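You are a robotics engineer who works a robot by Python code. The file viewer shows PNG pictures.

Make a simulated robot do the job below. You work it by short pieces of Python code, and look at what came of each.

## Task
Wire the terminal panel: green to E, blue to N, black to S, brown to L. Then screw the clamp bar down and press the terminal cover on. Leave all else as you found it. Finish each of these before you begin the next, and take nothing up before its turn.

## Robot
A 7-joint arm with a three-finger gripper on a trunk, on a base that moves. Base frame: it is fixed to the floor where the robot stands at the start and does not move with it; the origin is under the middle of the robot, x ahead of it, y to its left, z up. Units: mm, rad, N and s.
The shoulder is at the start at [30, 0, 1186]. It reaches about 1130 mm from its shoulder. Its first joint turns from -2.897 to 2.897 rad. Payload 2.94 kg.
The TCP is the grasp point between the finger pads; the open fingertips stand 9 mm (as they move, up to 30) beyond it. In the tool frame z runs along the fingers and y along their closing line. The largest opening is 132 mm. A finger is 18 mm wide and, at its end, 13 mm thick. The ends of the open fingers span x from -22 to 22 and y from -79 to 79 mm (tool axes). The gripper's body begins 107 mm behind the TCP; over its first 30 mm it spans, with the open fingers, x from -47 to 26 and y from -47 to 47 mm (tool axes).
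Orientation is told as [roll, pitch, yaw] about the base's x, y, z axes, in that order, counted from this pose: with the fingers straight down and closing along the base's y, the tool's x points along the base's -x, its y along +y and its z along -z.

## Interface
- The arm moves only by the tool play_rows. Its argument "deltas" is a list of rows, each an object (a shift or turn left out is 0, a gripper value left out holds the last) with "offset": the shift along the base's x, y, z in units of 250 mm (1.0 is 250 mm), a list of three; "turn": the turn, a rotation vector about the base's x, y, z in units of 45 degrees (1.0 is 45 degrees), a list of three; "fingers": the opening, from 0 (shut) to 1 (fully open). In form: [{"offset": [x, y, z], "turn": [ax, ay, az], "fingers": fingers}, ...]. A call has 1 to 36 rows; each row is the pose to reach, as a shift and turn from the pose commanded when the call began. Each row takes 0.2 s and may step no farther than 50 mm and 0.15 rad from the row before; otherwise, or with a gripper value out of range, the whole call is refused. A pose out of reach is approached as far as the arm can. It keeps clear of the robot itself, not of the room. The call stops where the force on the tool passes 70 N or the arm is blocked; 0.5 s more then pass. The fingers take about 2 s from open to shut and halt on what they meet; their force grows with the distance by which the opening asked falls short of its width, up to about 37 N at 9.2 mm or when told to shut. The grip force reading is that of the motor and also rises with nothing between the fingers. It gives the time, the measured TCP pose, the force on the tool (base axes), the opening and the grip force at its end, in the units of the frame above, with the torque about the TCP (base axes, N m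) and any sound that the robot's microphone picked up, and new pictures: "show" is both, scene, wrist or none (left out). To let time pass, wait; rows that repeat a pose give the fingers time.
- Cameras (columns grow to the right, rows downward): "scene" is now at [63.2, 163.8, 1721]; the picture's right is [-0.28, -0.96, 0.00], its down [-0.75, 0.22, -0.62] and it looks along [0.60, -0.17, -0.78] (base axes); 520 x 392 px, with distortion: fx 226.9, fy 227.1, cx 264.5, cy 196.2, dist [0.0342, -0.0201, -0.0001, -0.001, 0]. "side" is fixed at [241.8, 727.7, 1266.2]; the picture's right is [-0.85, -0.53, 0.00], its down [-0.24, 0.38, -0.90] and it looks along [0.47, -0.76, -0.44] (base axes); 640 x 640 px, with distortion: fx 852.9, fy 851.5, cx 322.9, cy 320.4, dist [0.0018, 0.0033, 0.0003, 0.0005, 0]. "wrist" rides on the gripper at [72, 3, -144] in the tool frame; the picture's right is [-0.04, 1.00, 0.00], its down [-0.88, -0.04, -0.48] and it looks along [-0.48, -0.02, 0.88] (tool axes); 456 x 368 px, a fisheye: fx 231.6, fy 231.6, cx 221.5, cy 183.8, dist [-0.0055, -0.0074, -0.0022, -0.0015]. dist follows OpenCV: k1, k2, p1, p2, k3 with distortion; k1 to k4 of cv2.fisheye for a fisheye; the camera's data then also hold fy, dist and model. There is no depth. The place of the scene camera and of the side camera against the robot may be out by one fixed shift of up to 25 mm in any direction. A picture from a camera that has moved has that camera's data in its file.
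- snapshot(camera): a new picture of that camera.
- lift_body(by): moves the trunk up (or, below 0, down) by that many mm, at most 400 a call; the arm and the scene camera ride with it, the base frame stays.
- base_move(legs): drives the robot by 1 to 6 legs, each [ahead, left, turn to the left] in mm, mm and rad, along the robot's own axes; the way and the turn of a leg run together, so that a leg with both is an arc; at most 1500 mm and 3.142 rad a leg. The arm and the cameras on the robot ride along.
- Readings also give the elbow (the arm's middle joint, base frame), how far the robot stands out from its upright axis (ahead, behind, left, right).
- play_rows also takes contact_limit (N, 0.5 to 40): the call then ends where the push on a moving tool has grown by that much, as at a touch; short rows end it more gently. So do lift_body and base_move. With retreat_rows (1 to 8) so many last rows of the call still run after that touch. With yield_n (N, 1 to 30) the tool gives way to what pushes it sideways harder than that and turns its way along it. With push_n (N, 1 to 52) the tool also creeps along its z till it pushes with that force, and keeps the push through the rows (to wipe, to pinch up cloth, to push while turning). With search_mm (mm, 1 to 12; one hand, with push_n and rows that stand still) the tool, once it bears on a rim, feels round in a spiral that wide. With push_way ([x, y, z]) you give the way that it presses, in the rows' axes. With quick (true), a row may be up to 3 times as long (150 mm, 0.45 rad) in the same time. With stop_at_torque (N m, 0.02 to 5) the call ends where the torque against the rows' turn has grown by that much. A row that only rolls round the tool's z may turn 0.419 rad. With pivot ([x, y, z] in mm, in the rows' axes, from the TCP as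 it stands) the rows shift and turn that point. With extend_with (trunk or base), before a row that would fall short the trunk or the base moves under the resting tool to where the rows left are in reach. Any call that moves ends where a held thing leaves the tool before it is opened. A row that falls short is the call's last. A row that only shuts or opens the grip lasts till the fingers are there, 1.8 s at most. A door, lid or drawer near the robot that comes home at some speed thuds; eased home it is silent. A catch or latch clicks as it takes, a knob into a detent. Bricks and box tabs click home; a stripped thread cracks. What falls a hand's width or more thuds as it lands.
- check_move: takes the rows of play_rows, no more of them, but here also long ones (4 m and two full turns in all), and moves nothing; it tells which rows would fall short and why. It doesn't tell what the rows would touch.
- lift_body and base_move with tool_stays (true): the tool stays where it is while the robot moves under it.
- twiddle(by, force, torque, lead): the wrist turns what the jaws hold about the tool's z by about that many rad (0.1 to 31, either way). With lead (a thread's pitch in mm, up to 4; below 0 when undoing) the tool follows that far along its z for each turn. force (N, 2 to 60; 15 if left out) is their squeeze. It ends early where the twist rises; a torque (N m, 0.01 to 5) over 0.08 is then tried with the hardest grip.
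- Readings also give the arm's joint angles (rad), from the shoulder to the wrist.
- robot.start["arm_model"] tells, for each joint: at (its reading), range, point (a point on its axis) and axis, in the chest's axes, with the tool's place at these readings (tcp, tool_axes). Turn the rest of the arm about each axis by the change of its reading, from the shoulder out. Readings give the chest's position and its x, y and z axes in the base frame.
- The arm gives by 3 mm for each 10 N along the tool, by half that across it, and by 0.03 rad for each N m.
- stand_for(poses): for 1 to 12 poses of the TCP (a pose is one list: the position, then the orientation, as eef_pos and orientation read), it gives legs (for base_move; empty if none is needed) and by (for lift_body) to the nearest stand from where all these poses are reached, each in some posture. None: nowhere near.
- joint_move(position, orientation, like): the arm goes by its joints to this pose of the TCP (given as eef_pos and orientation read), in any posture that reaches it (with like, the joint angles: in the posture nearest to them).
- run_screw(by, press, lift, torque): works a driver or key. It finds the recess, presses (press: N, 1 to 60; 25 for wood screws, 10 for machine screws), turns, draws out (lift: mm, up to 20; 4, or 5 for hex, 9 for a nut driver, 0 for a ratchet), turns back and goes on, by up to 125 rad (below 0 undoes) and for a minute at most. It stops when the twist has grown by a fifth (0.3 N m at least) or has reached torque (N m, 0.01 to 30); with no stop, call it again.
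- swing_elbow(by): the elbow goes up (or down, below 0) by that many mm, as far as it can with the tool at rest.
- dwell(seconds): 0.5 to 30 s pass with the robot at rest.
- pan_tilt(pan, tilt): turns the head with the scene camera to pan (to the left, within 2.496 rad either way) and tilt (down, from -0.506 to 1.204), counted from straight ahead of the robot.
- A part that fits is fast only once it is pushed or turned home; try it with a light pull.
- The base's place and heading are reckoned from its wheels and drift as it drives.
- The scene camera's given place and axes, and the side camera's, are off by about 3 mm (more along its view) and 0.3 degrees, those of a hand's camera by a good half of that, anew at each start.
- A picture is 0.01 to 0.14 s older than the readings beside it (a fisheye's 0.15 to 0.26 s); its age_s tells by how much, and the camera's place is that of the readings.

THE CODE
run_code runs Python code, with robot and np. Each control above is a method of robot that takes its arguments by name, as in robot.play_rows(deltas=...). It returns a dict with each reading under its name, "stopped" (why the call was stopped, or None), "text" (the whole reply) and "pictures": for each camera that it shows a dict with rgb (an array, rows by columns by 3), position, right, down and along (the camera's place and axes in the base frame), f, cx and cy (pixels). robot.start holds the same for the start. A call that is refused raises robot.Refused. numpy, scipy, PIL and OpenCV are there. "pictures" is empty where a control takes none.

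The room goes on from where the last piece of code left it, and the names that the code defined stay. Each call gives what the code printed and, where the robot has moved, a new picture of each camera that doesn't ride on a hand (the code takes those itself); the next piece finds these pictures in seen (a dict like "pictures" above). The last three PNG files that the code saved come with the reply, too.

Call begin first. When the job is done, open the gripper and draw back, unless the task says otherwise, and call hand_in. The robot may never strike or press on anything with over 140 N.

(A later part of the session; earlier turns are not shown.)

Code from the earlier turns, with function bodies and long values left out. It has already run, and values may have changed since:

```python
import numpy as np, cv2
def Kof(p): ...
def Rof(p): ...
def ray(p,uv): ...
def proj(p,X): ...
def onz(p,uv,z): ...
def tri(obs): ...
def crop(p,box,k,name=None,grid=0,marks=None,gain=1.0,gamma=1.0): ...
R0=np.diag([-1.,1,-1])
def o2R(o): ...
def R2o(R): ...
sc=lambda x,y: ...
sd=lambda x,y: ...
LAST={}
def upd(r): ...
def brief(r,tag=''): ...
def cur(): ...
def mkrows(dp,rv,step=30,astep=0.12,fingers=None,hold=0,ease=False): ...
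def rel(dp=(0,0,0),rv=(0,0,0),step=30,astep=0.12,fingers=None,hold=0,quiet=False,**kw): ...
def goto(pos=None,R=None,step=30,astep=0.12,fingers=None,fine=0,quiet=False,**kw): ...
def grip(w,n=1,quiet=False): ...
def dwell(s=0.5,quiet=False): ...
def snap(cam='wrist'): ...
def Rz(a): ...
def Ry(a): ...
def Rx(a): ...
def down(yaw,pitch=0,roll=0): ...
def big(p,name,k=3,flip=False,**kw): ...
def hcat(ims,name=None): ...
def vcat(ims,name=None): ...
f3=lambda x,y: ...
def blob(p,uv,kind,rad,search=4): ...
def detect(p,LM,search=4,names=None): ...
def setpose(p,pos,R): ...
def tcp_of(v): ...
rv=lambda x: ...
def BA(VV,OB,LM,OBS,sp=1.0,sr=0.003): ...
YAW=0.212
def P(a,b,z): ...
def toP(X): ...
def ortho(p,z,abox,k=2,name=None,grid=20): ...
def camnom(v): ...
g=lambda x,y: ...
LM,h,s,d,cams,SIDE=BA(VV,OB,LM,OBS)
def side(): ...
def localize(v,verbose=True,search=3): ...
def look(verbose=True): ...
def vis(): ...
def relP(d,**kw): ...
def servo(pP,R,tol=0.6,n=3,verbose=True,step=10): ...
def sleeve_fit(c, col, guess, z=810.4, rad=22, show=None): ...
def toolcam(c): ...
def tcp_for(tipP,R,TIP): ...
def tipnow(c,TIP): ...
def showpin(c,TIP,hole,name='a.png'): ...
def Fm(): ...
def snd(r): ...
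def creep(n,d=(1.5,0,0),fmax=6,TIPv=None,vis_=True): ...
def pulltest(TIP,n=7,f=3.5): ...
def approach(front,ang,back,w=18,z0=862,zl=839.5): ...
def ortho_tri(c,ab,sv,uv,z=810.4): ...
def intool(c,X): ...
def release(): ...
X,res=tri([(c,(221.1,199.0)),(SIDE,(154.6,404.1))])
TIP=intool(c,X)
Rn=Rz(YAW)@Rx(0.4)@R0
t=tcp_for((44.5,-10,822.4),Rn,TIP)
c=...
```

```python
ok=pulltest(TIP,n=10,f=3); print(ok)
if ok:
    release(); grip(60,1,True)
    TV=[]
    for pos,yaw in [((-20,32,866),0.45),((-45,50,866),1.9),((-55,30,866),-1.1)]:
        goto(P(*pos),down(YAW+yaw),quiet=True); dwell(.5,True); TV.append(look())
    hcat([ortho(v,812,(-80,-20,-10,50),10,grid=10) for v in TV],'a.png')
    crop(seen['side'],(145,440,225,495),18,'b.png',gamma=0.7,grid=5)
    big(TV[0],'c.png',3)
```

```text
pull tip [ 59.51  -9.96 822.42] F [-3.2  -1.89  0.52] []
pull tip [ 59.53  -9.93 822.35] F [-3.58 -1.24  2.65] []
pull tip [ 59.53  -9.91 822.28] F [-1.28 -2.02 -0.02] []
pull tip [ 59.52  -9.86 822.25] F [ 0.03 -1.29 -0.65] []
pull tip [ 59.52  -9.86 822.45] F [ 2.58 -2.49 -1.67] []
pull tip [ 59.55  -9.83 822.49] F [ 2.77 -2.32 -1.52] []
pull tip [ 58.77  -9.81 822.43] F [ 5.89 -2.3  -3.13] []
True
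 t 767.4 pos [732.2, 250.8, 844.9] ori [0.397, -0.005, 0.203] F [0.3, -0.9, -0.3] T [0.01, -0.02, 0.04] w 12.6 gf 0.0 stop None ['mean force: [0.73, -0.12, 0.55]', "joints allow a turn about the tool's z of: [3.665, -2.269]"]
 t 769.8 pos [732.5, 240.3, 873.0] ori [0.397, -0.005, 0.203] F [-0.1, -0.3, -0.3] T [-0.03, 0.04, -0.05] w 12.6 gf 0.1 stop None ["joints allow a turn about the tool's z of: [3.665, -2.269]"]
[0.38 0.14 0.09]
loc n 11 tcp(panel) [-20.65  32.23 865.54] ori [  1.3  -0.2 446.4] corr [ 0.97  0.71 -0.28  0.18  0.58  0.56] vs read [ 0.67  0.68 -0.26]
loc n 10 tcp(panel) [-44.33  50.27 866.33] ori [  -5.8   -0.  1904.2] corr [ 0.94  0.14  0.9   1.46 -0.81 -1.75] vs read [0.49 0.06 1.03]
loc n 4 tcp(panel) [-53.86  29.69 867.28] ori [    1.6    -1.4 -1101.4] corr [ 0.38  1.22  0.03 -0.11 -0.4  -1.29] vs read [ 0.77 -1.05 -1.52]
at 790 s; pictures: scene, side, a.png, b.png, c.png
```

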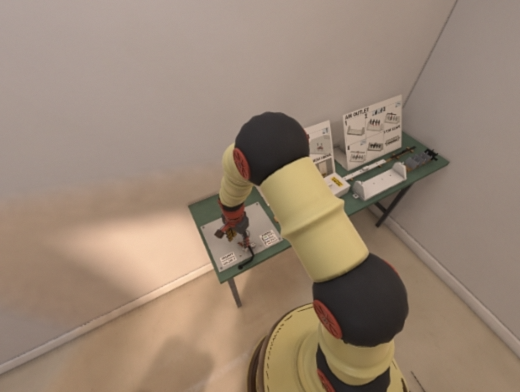

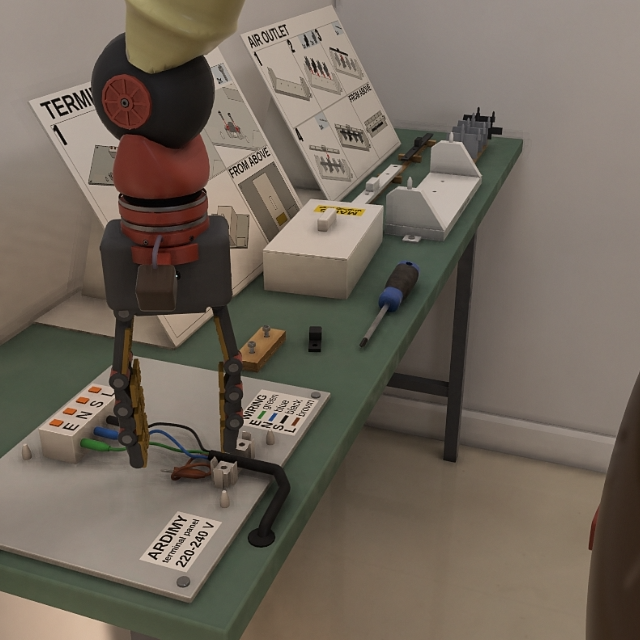

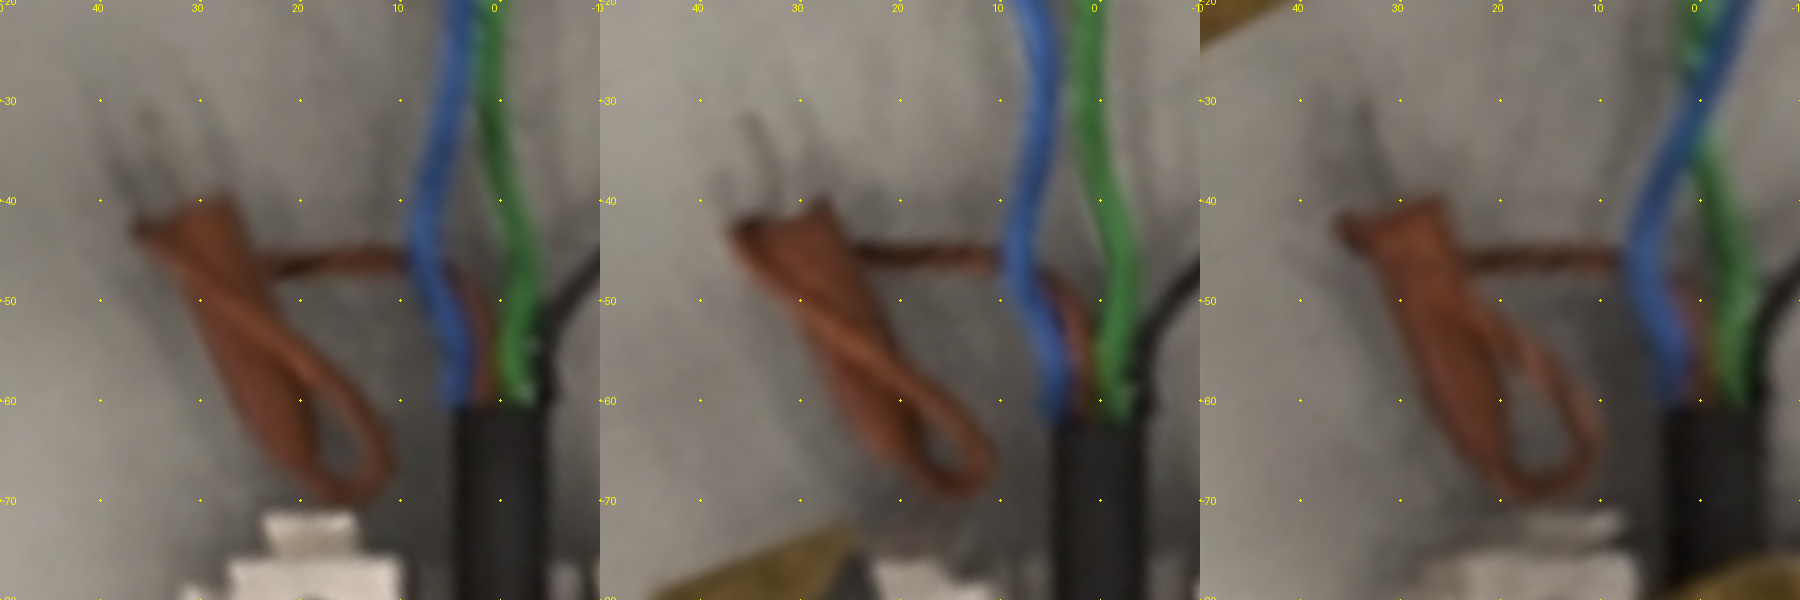

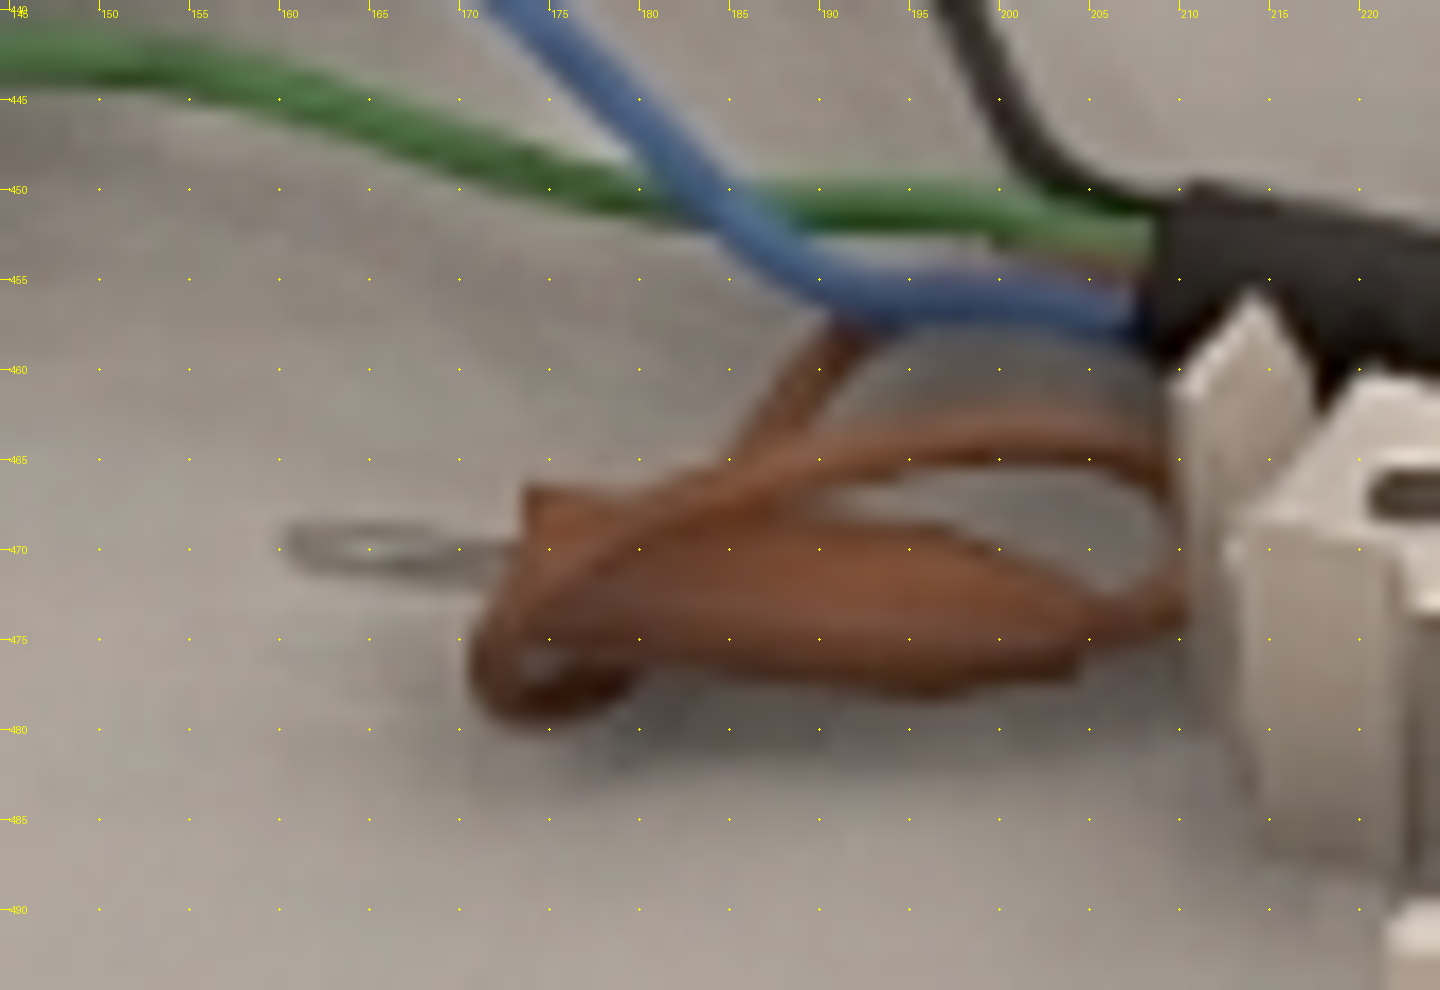

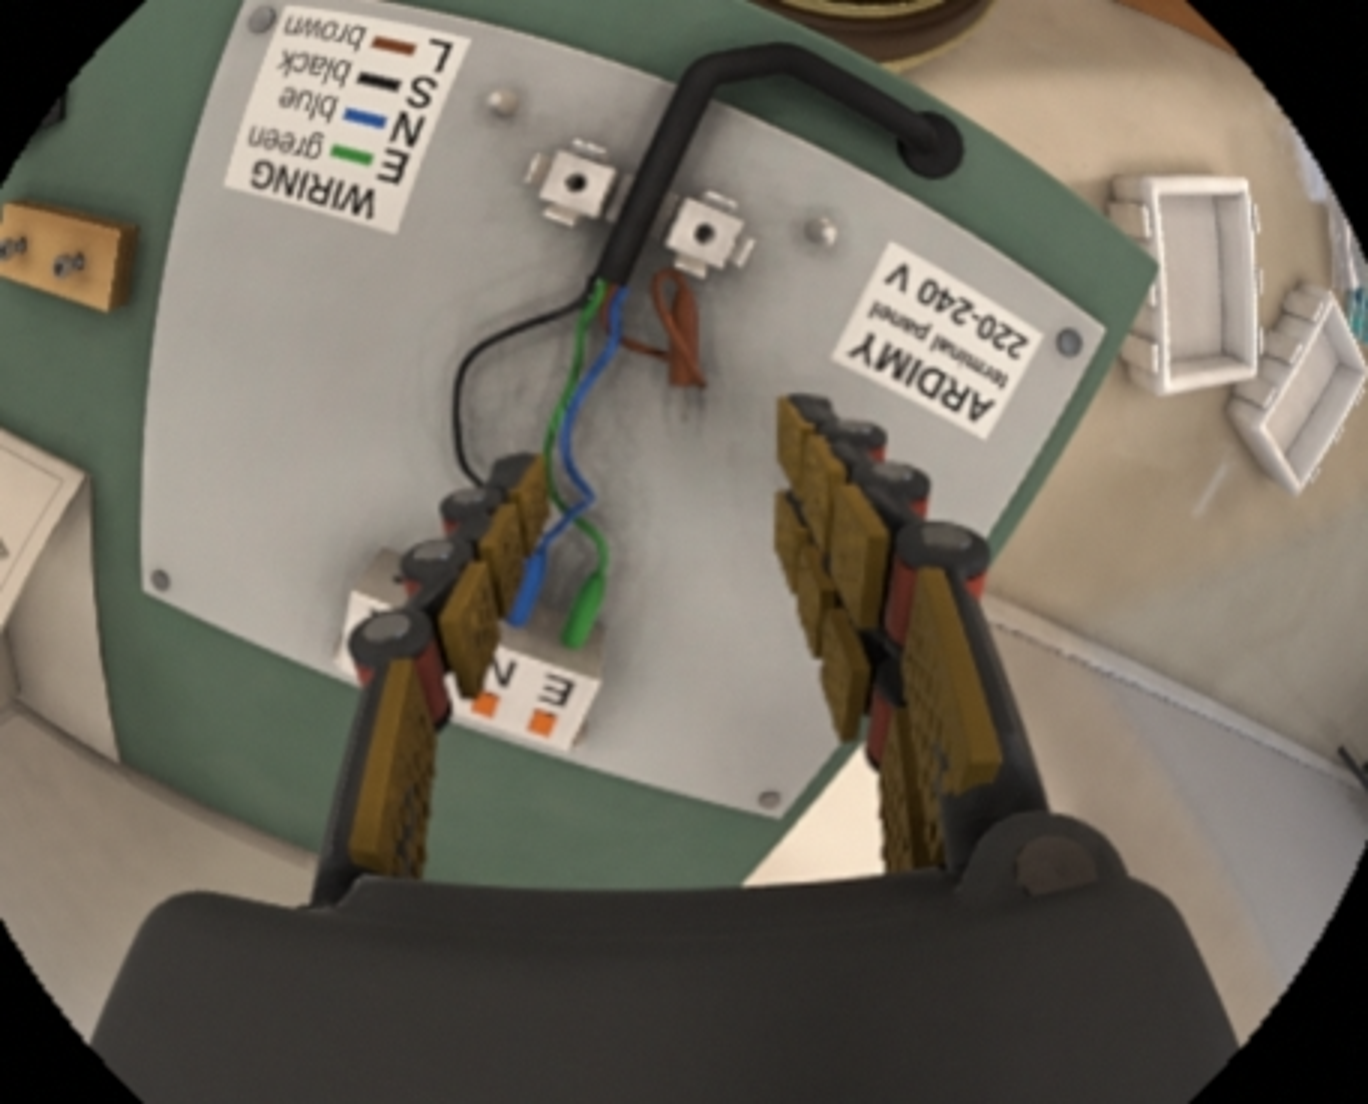

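```python
X,res=tri([(TV[1],proj(TV[1],P(-31.5,35,812))),(SIDE,(160,470))]); print('pin tip',toP(X),res)
X,res=tri([(TV[0],proj(TV[0],P(-41,30.3,812))),(SIDE,(173.3,471))]); print('front',toP(X),res)
X,res=tri([(TV[0],proj(TV[0],P(-66,20,812))),(SIDE,(204,474.5))]); print('tail',toP(X),res)
c=approach((-41.7,30.6),0.42,3,w=17,z0=864,zl=850)
crop(c,(150,60,290,210),8,'a.png',gamma=0.8)
```

```text
pin tip [-31.16  34.21 815.47] [array([-0.3,  0.1]), array([ 0.3, -0. ])]
front [-41.37  30.08 814.1 ] [array([-0. ,  0.1]), array([0.1, 0. ])]
tail [-65.51  20.29 809.71] [array([0. , 0.3]), array([0.3, 0. ])]
servo n 11 at [-44.46  30.13 863.97] err [-0.14  1.03 -0.03] rot err [-0.7  1.3  4.5] iters 1
servo n 12 at [-43.85  29.26 849.77] err [ 0.47  0.15 -0.23] rot err [-0.9  1.3  4.7] iters 0
at 808 s; pictures: scene, side, a.png
```

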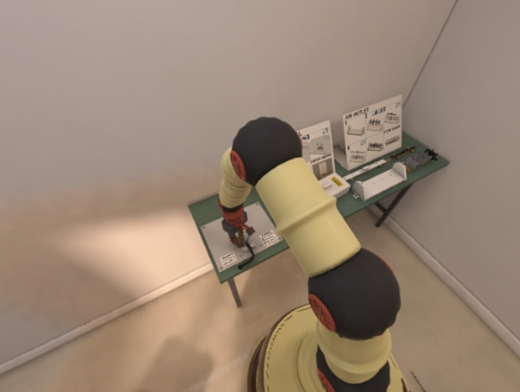

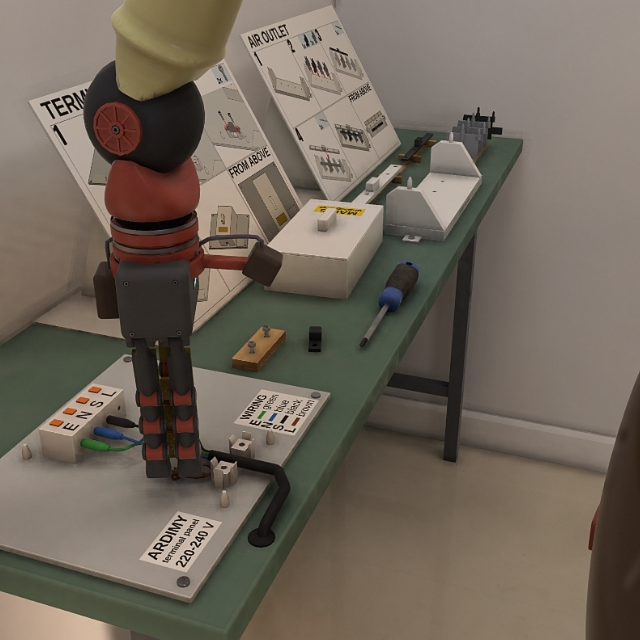

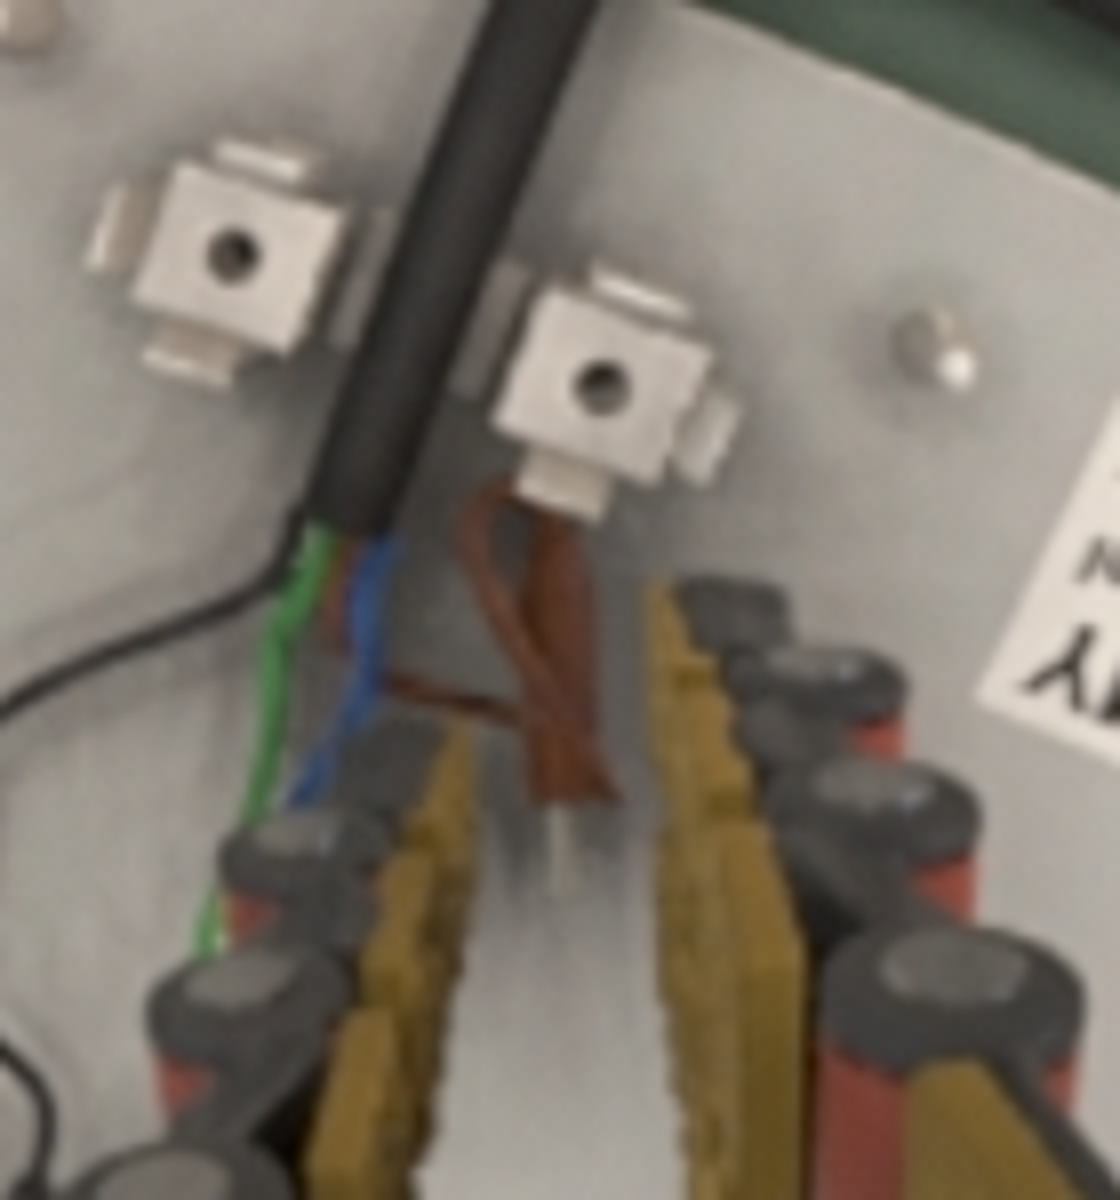

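```python
r=relP([0,0,-11.5],step=1.2,contact_limit=3); dwell(.5)
c=look(); a0=crop(c,(170,70,270,210),7,gamma=.8)
grip(0,1); dwell(.5); c=look(); a1=crop(c,(170,70,270,210),7,gamma=.8)
hcat([a0,a1],'a.png')
```

```text
t 813.1 pos [655.9, 284.6, 838.1] ori [-0.002, -0.003, 0.626] F [0.2, 0.0, 0.8] T [-0.05, -0.01, 0.01] w 17.1 gf 0.1 stop None ["joints allow a turn about the tool's z of: [3.316, -2.618]"]
 t 813.6 pos [655.9, 284.8, 837.5] ori [-0.002, -0.001, 0.626] F [-0.4, -0.6, 1.3] T [-0.04, 0.03, -0.04] w 17.1 gf 0.0 stop None ['mean force: [-0.52, -0.2, 0.72]']
loc n 11 tcp(panel) [-44.05  29.65 837.83] ori [ -1.1  -0.2 415.3] corr [-0.9   0.11  0.11 -0.47  1.79  0.31] vs read [-0.06 -0.64  0.33]
 t 815.0 pos [655.1, 282.4, 836.6] ori [-0.002, 0.001, 0.626] F [-0.4, -1.5, 1.0] T [-0.1, -0.05, -0.01] w 8.0 gf 36.9 stop None ['mean force: [-0.11, -0.15, 0.6]', "joints allow a turn about the tool's z of: [3.316, -2.618]"]
 t 815.5 pos [655.2, 282.9, 836.6] ori [-0.003, 0.002, 0.626] F [0.1, -1.9, 0.1] T [-0.07, 0.0, -0.03] w 8.0 gf 37.4 stop None ['mean force: [-0.13, -2.45, 0.97]']
loc n 9 tcp(panel) [-44.66  29.29 837.35] ori [ -3.6   2.8 414.4] corr [-1.9   0.16 -0.34  0.09  1.87 -0.71] vs read [0.41 0.71 0.75]
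at 816 s; pictures: scene, side, a.png
```

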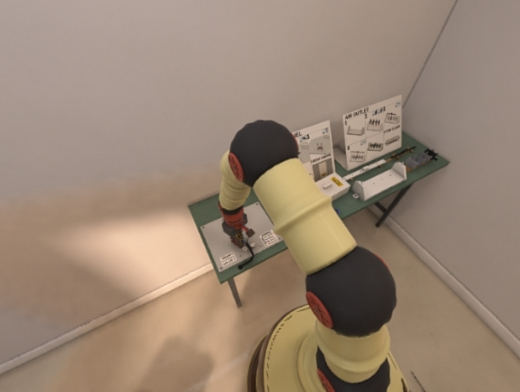

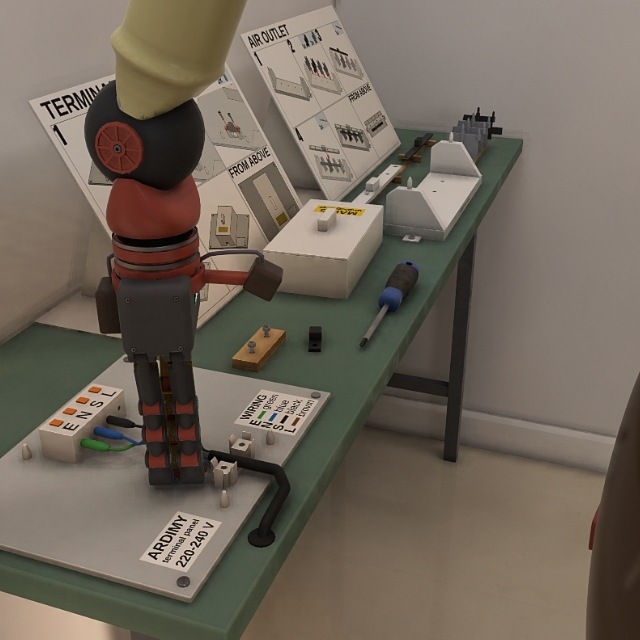

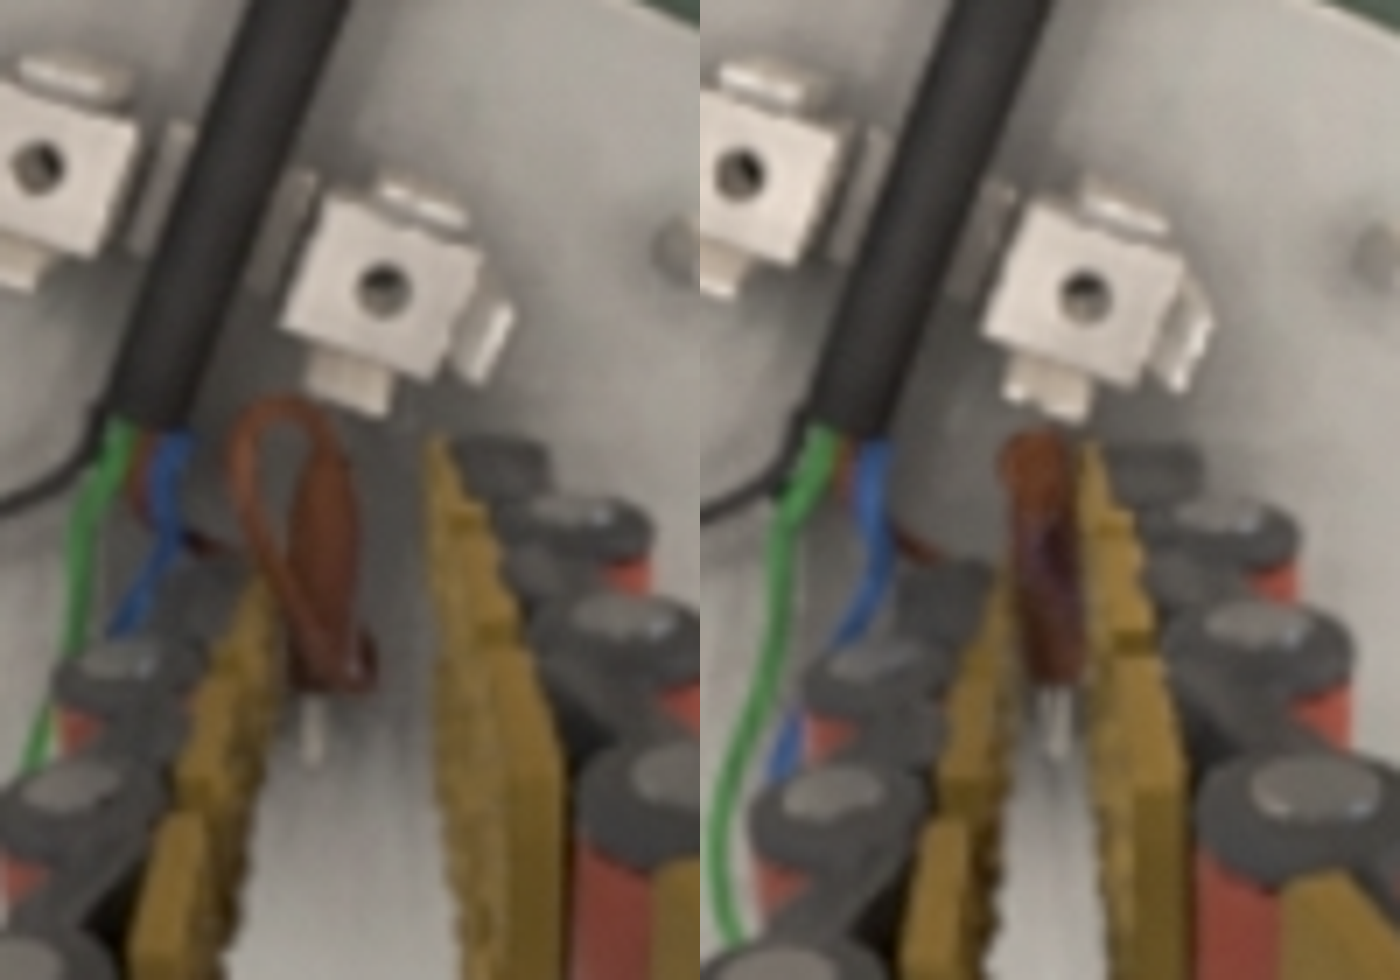

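```python
relP([0,-0.5,4],step=1.5,quiet=True); print(Fm())
ims=[];ims2=[]
def shot(k=5):
    c=look(False); sv=side(); p,R=c['T']; print('at',toP(p),'yaw',round(R2o(R)[2]-YAW,2),'F',Fm(),'w',LAST['grip_width'],len(c['obs']))
    ims.append(crop(c,(165,80,285,230),k,gamma=.8)); ims2.append(crop(sv,(110,420,230,520),k,gamma=.7)); return c
c=shot()
relP([3,1,0],step=1.5,quiet=True,contact_limit=4)
rel([0,0,0],[0,0,-0.5],astep=0.05,quiet=True,contact_limit=4); c=shot()
rel([0,0,0],[0,0,-0.5],astep=0.05,quiet=True,contact_limit=4); c=shot()
vcat([hcat(ims),hcat(ims2)],'a.png')
```

```text
[ 0.05 -1.43 -0.41]
at [-43.81  29.34 841.33] yaw 0.41 F [ 0.3  -0.44 -0.01] w 8.0 11
at [-40.88  29.18 841.12] yaw -0.08 F [-0.12 -0.98  0.05] w 8.0 11
at [-41.59  29.47 841.74] yaw -0.56 F [-0.22 -0.82 -0.51] w 8.0 10
at 825 s; pictures: scene, side, a.png
```

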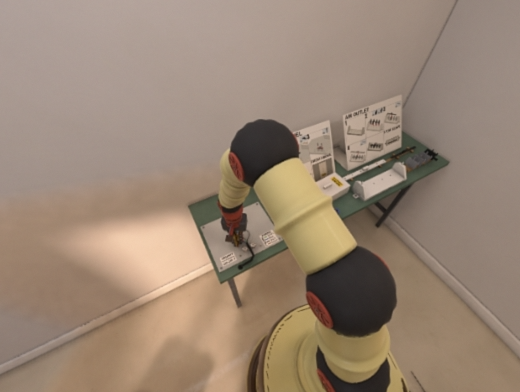

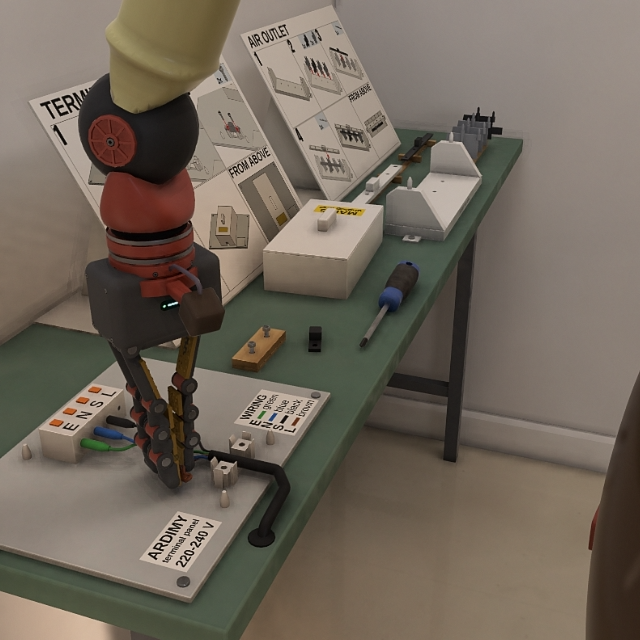

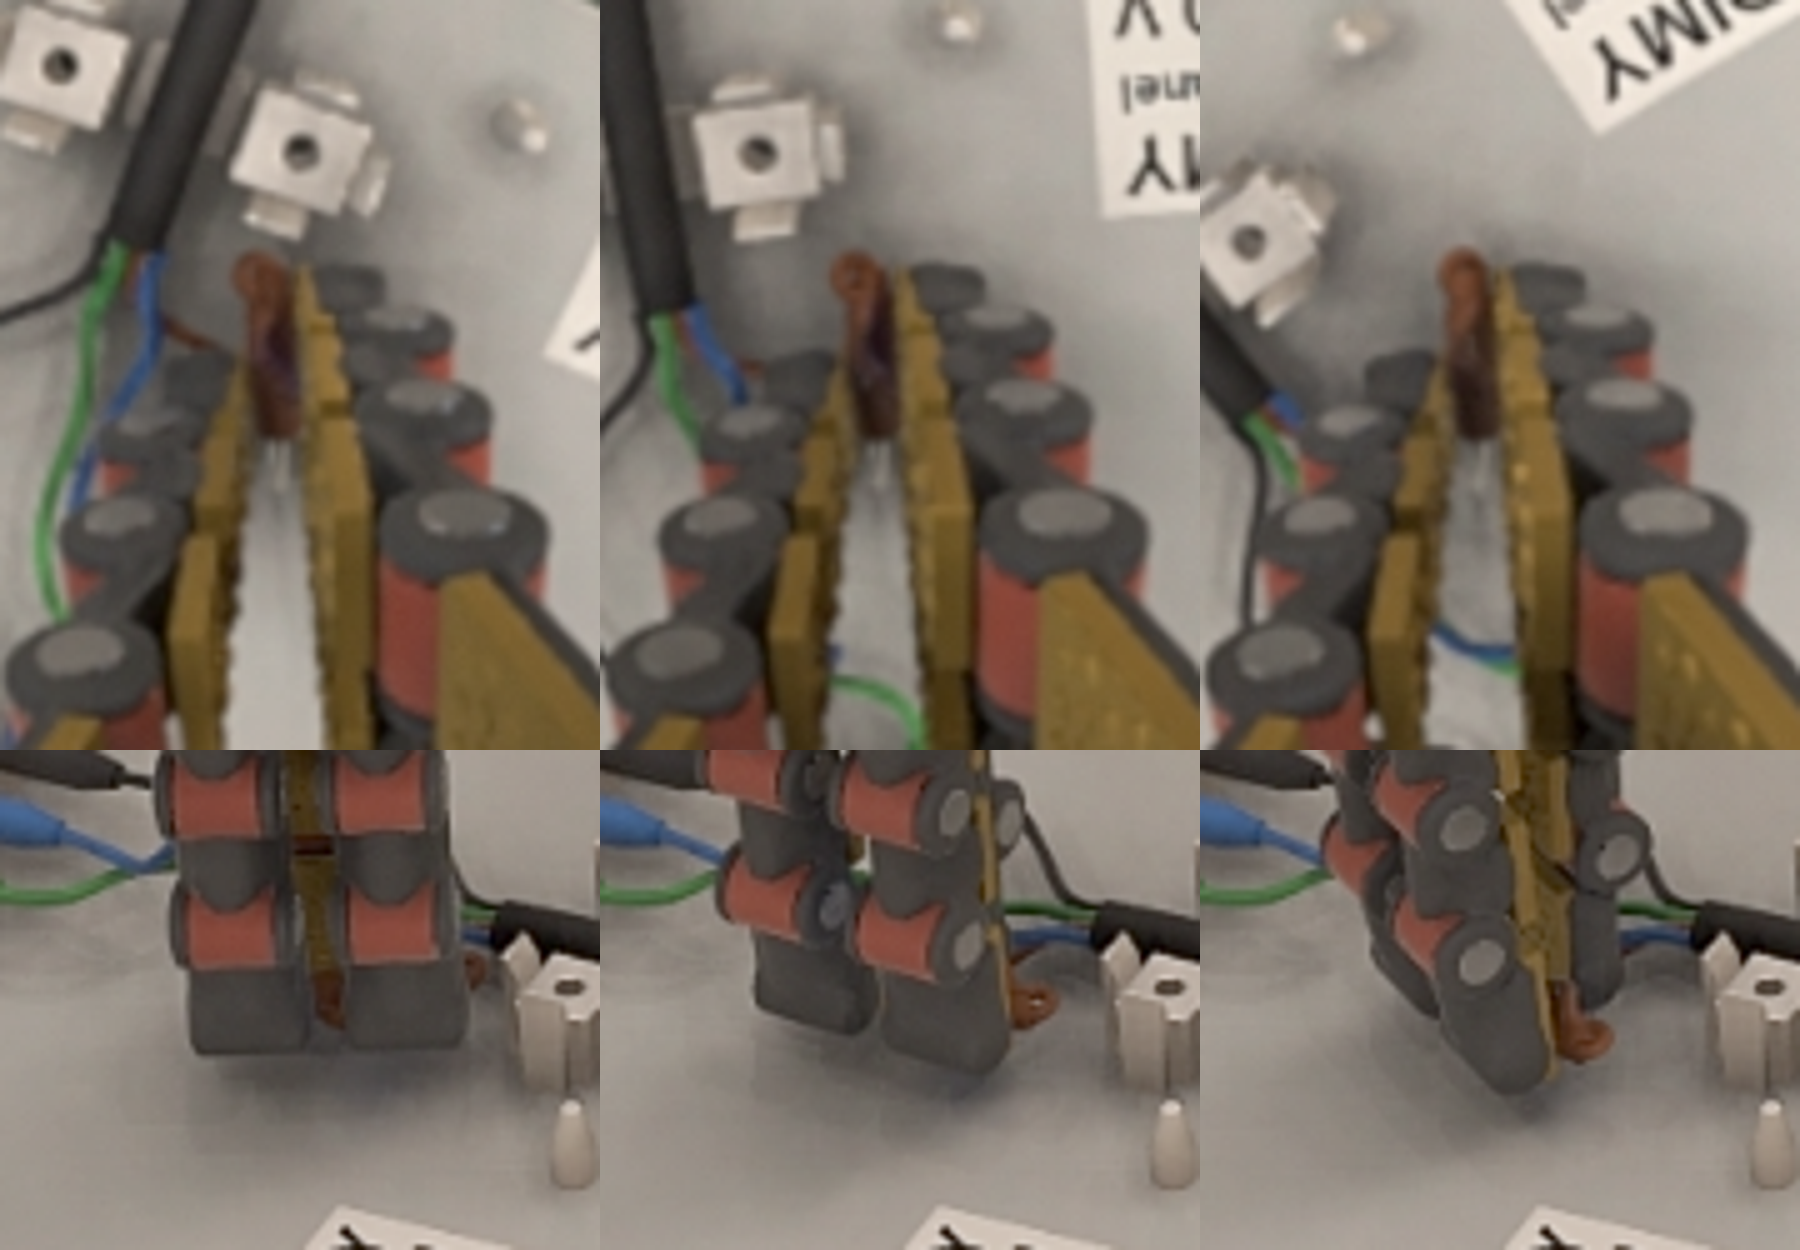

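```python
ims=[];ims2=[]
rel([0,0,0],[0,0,-0.5],astep=0.05,quiet=True,contact_limit=4); c=shot()
relP([1,3,1],step=1,quiet=True,contact_limit=2.5)
rel([0,0,0],[0,0,-0.5],astep=0.05,quiet=True,contact_limit=4); c=shot()
relP([1,3,0],step=1,quiet=True,contact_limit=2.5)
rel([0,0,0],[0,0,-0.4],astep=0.05,quiet=True,contact_limit=4); c=shot()
vcat([hcat(ims),hcat(ims2)],'a.png')
```

```text
at [-41.71  29.89 841.11] yaw -1.05 F [ 0.26 -0.68  0.33] w 8.0 9
at [-41.12  31.96 841.4 ] yaw -1.58 F [0.26 0.35 0.05] w 8.0 8
 t 833.1 pos [658.7, 290.6, 842.8] ori [-0.002, -0.005, -1.367] F [-0.1, -2.1, 1.0] T [-0.04, 0.01, -0.01] w 8.0 gf 37.0 stop stopped in row 4: the force on the tool changed by as much as was asked; the commanded pose now lies on the row's line, as far along as the tool got ["joints allow a turn about the tool's z of: [1.222, -4.538]", "stopped in row 4: the force on the tool changed by as much as was asked; the commanded pose now lies on the row's line, as far along as the tool got"]
at [-39.99  33.41 841.95] yaw -1.95 F [-0.05  0.04  0.1 ] w 8.0 8
at 836 s; pictures: scene, side, a.png
```

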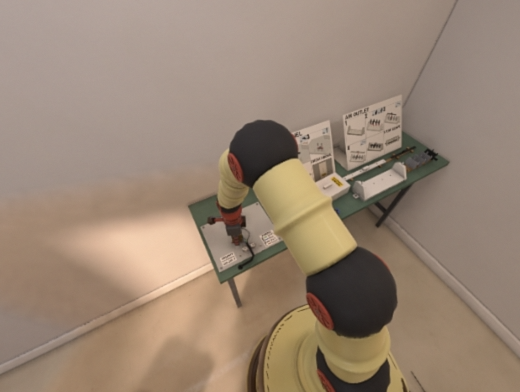

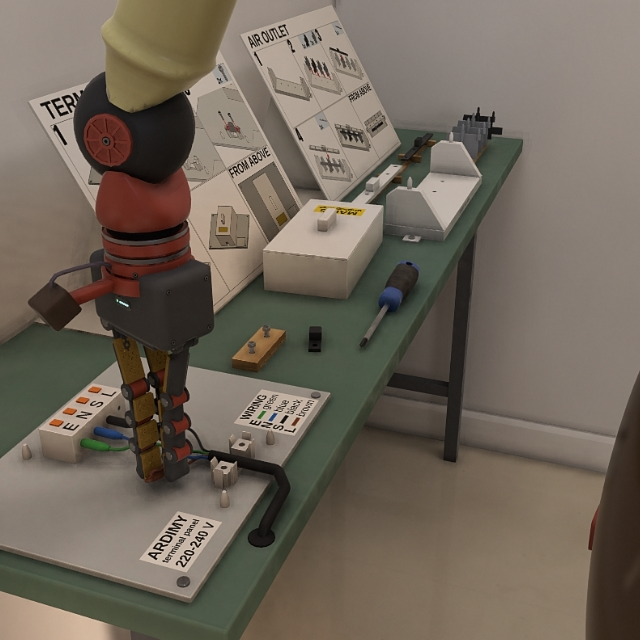

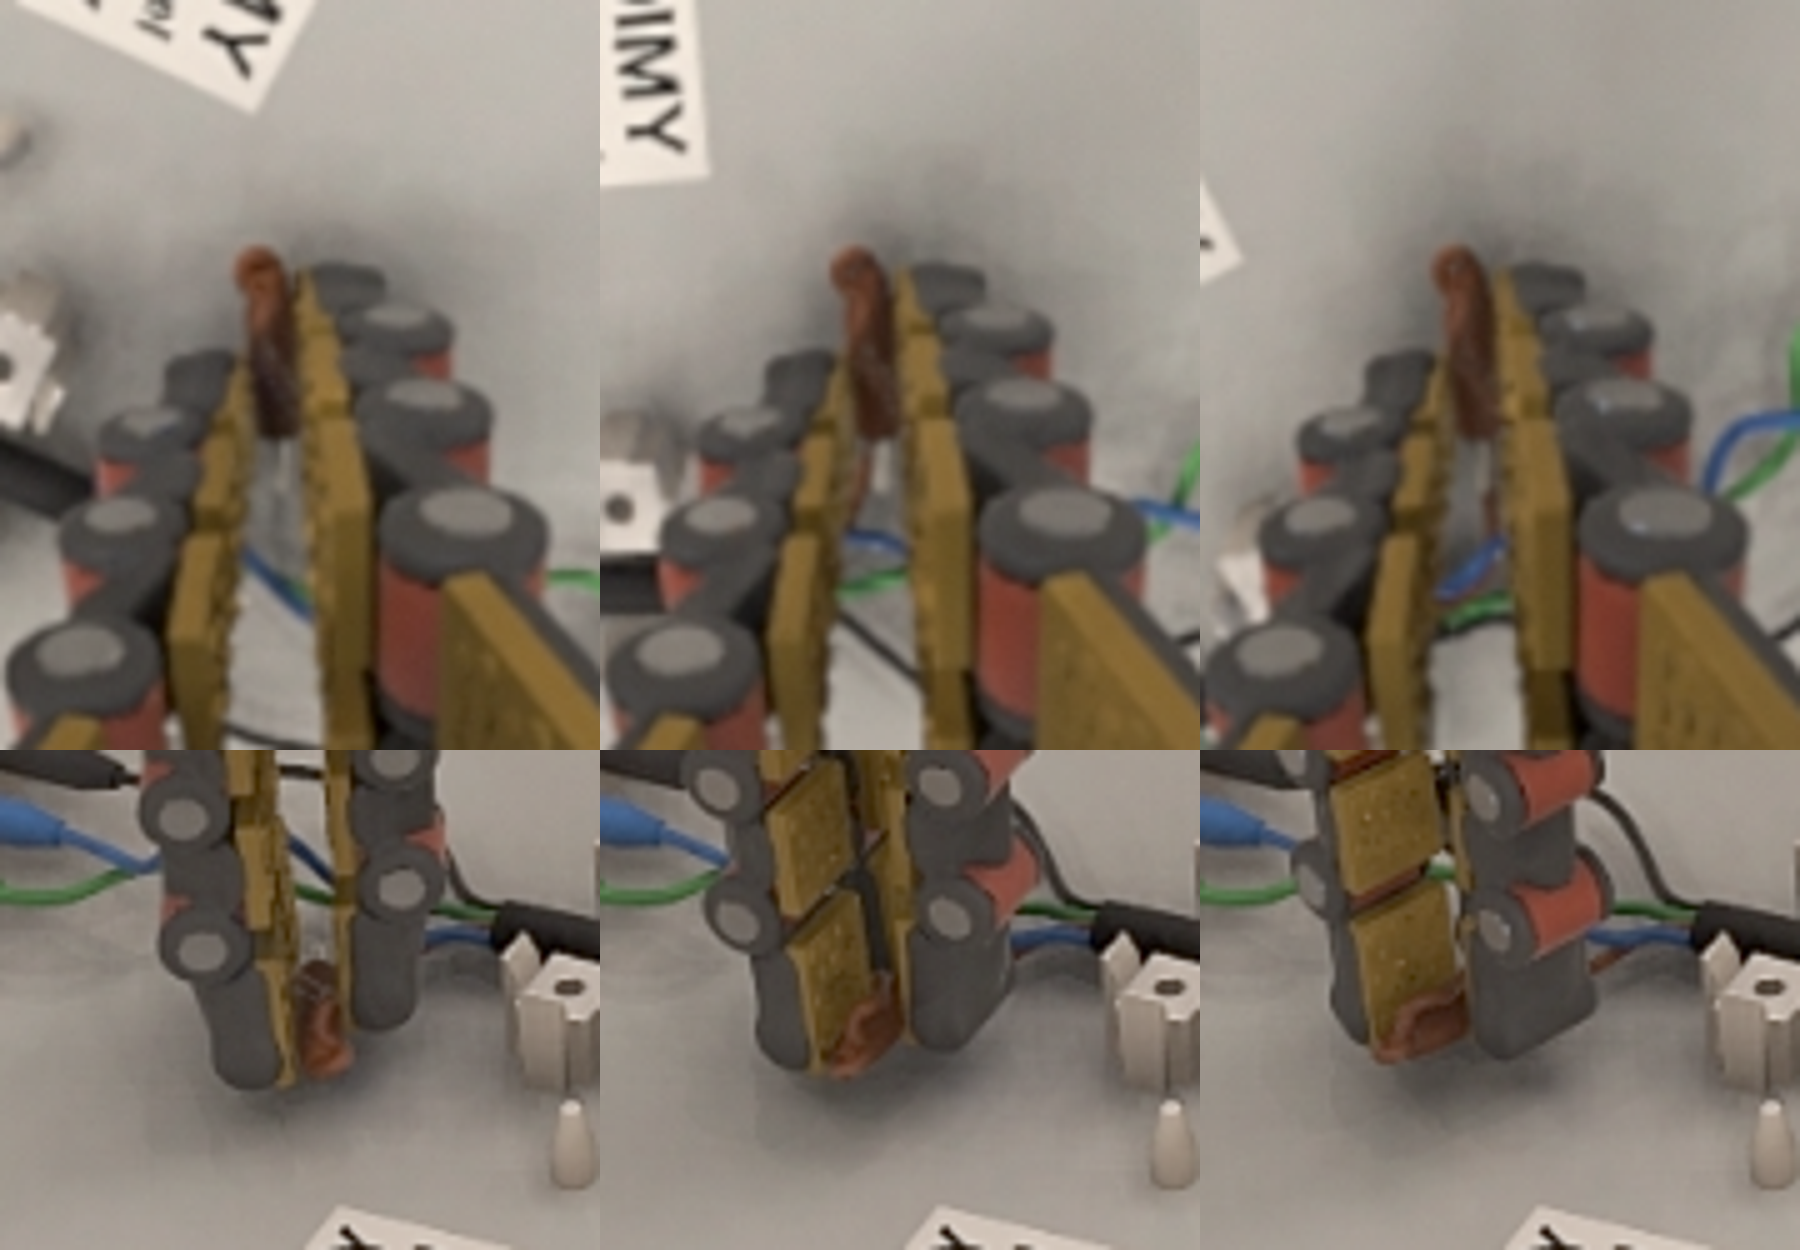

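```python
for i in range(6):
    relP([0.6,1.4,0],step=0.8,quiet=True); F=Fm(); print(toP(cur()[0]),F)
    if np.linalg.norm(F)>1.3: break
relP([0,0,-4],step=1,quiet=True,contact_limit=2.5); print(toP(cur()[0]),Fm())
grip(20,1); relP([0,0,28],step=4,quiet=True); grip(50,1,True); dwell(.5,True)
c=look(); sv=side()
hcat([ortho(c,812,(-80,0,-10,80),10,grid=10),crop(sv,(135,440,225,510),11,gamma=0.7,grid=5)],'a.png')
```

```text
[-37.97  34.01 842.1 ] [-0.59 -0.29  0.33]
[-39.05  36.59 842.4 ] [-1.09 -2.07 -0.6 ]
[-39.2   35.91 838.8 ] [-1.17 -1.87  0.08]
 t 840.2 pos [659.4, 291.7, 838.4] ori [-0.001, -0.005, -1.766] F [-2.6, -2.3, 0.5] T [-0.1, 0.04, -0.05] w 19.7 gf 0.0 stop None ['mean force: [-0.58, -1.41, -0.27]', "joints allow a turn about the tool's z of: [0.873, -5.061]"]
loc n 12 tcp(panel) [-39.77  36.45 866.65] ori [   -1.2    -3.6 -1977.3] corr [-0.21  0.71  0.22 -0.11  0.51  0.56] vs read [-0.46  0.11 -1.75]
at 847 s; pictures: scene, side, a.png
```

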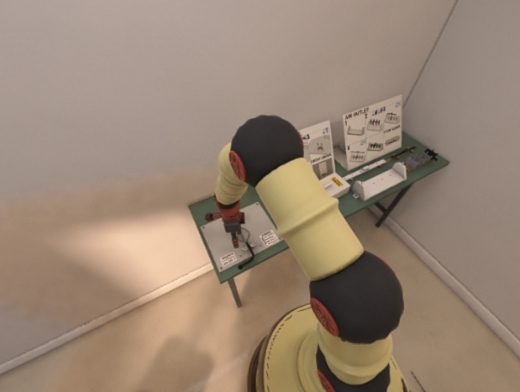

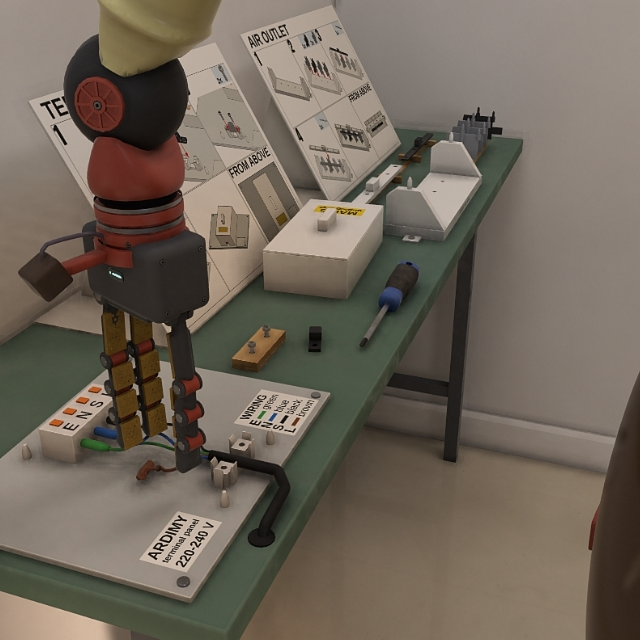

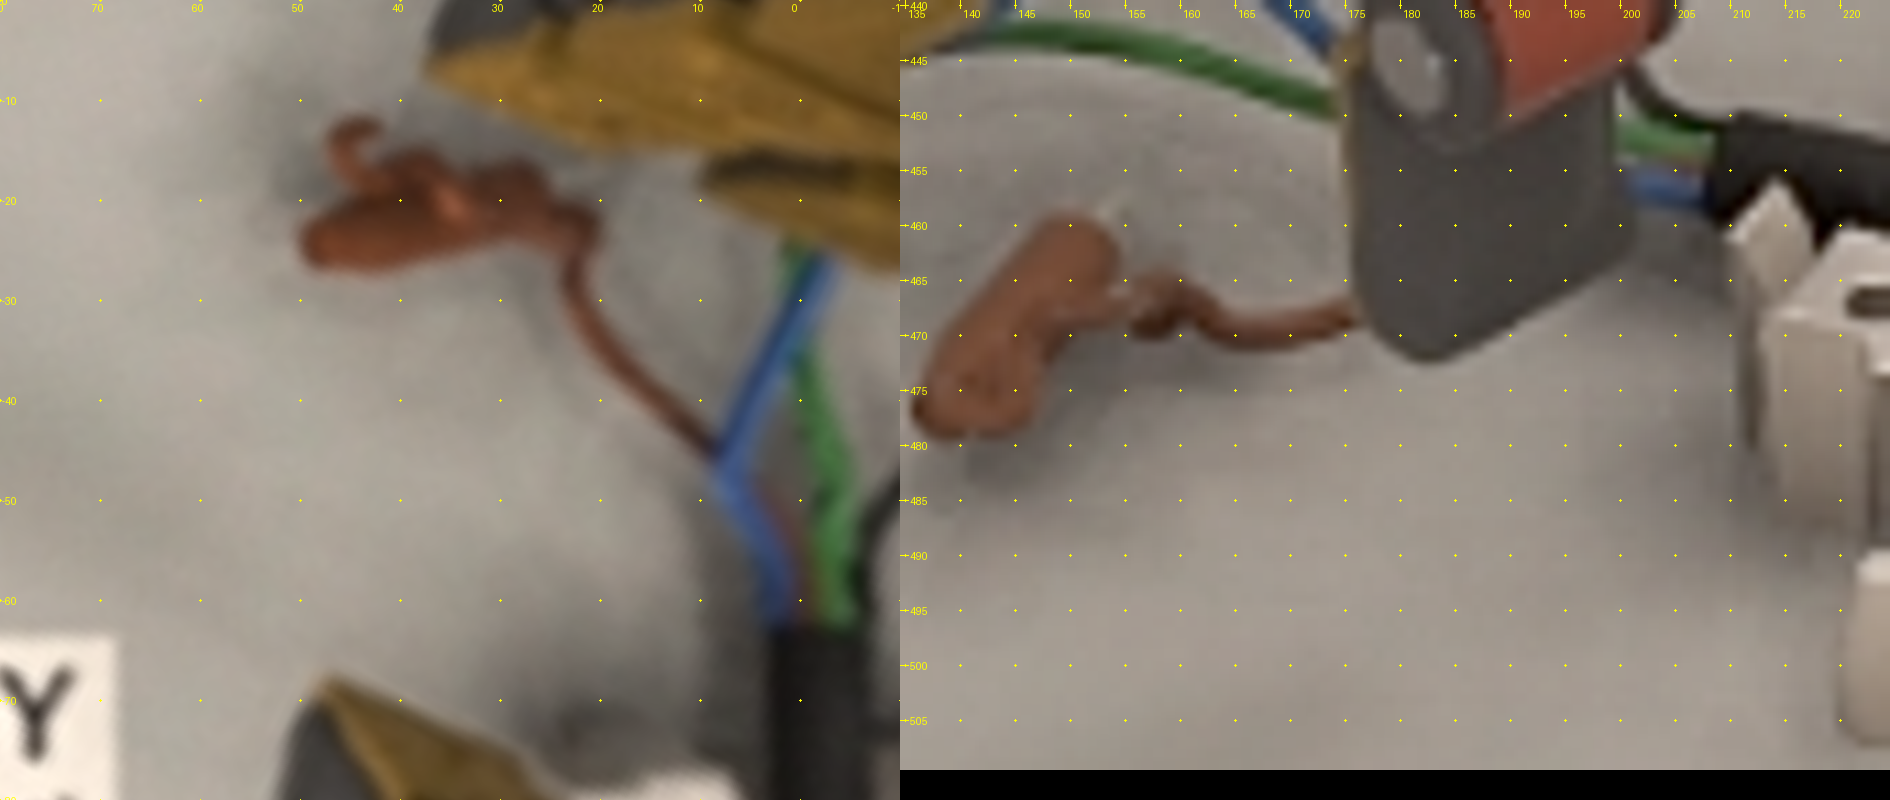

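```python
def tour(center,poses,rad=30,k=10,z=812):
    TV=[]
    for pos,yaw,pitch in poses:
        goto(P(*pos),down(YAW+yaw,pitch),quiet=True); dwell(.5,True); TV.append(look(False))
    return TV
TV=tour(None,[((-20,36,862),-1.5,0),((-10,36,862),0,0),((-22,50,862),1.5,0)])
sv=side()
hcat([ortho(v,812,(-50,5,5,65),10,grid=10) for v in TV],'a.png')
crop(seen['side'],(125,445,205,495),18,'b.png',gamma=0.7,grid=5)
```

```text
at 867 s; pictures: scene, side, a.png, b.png
```

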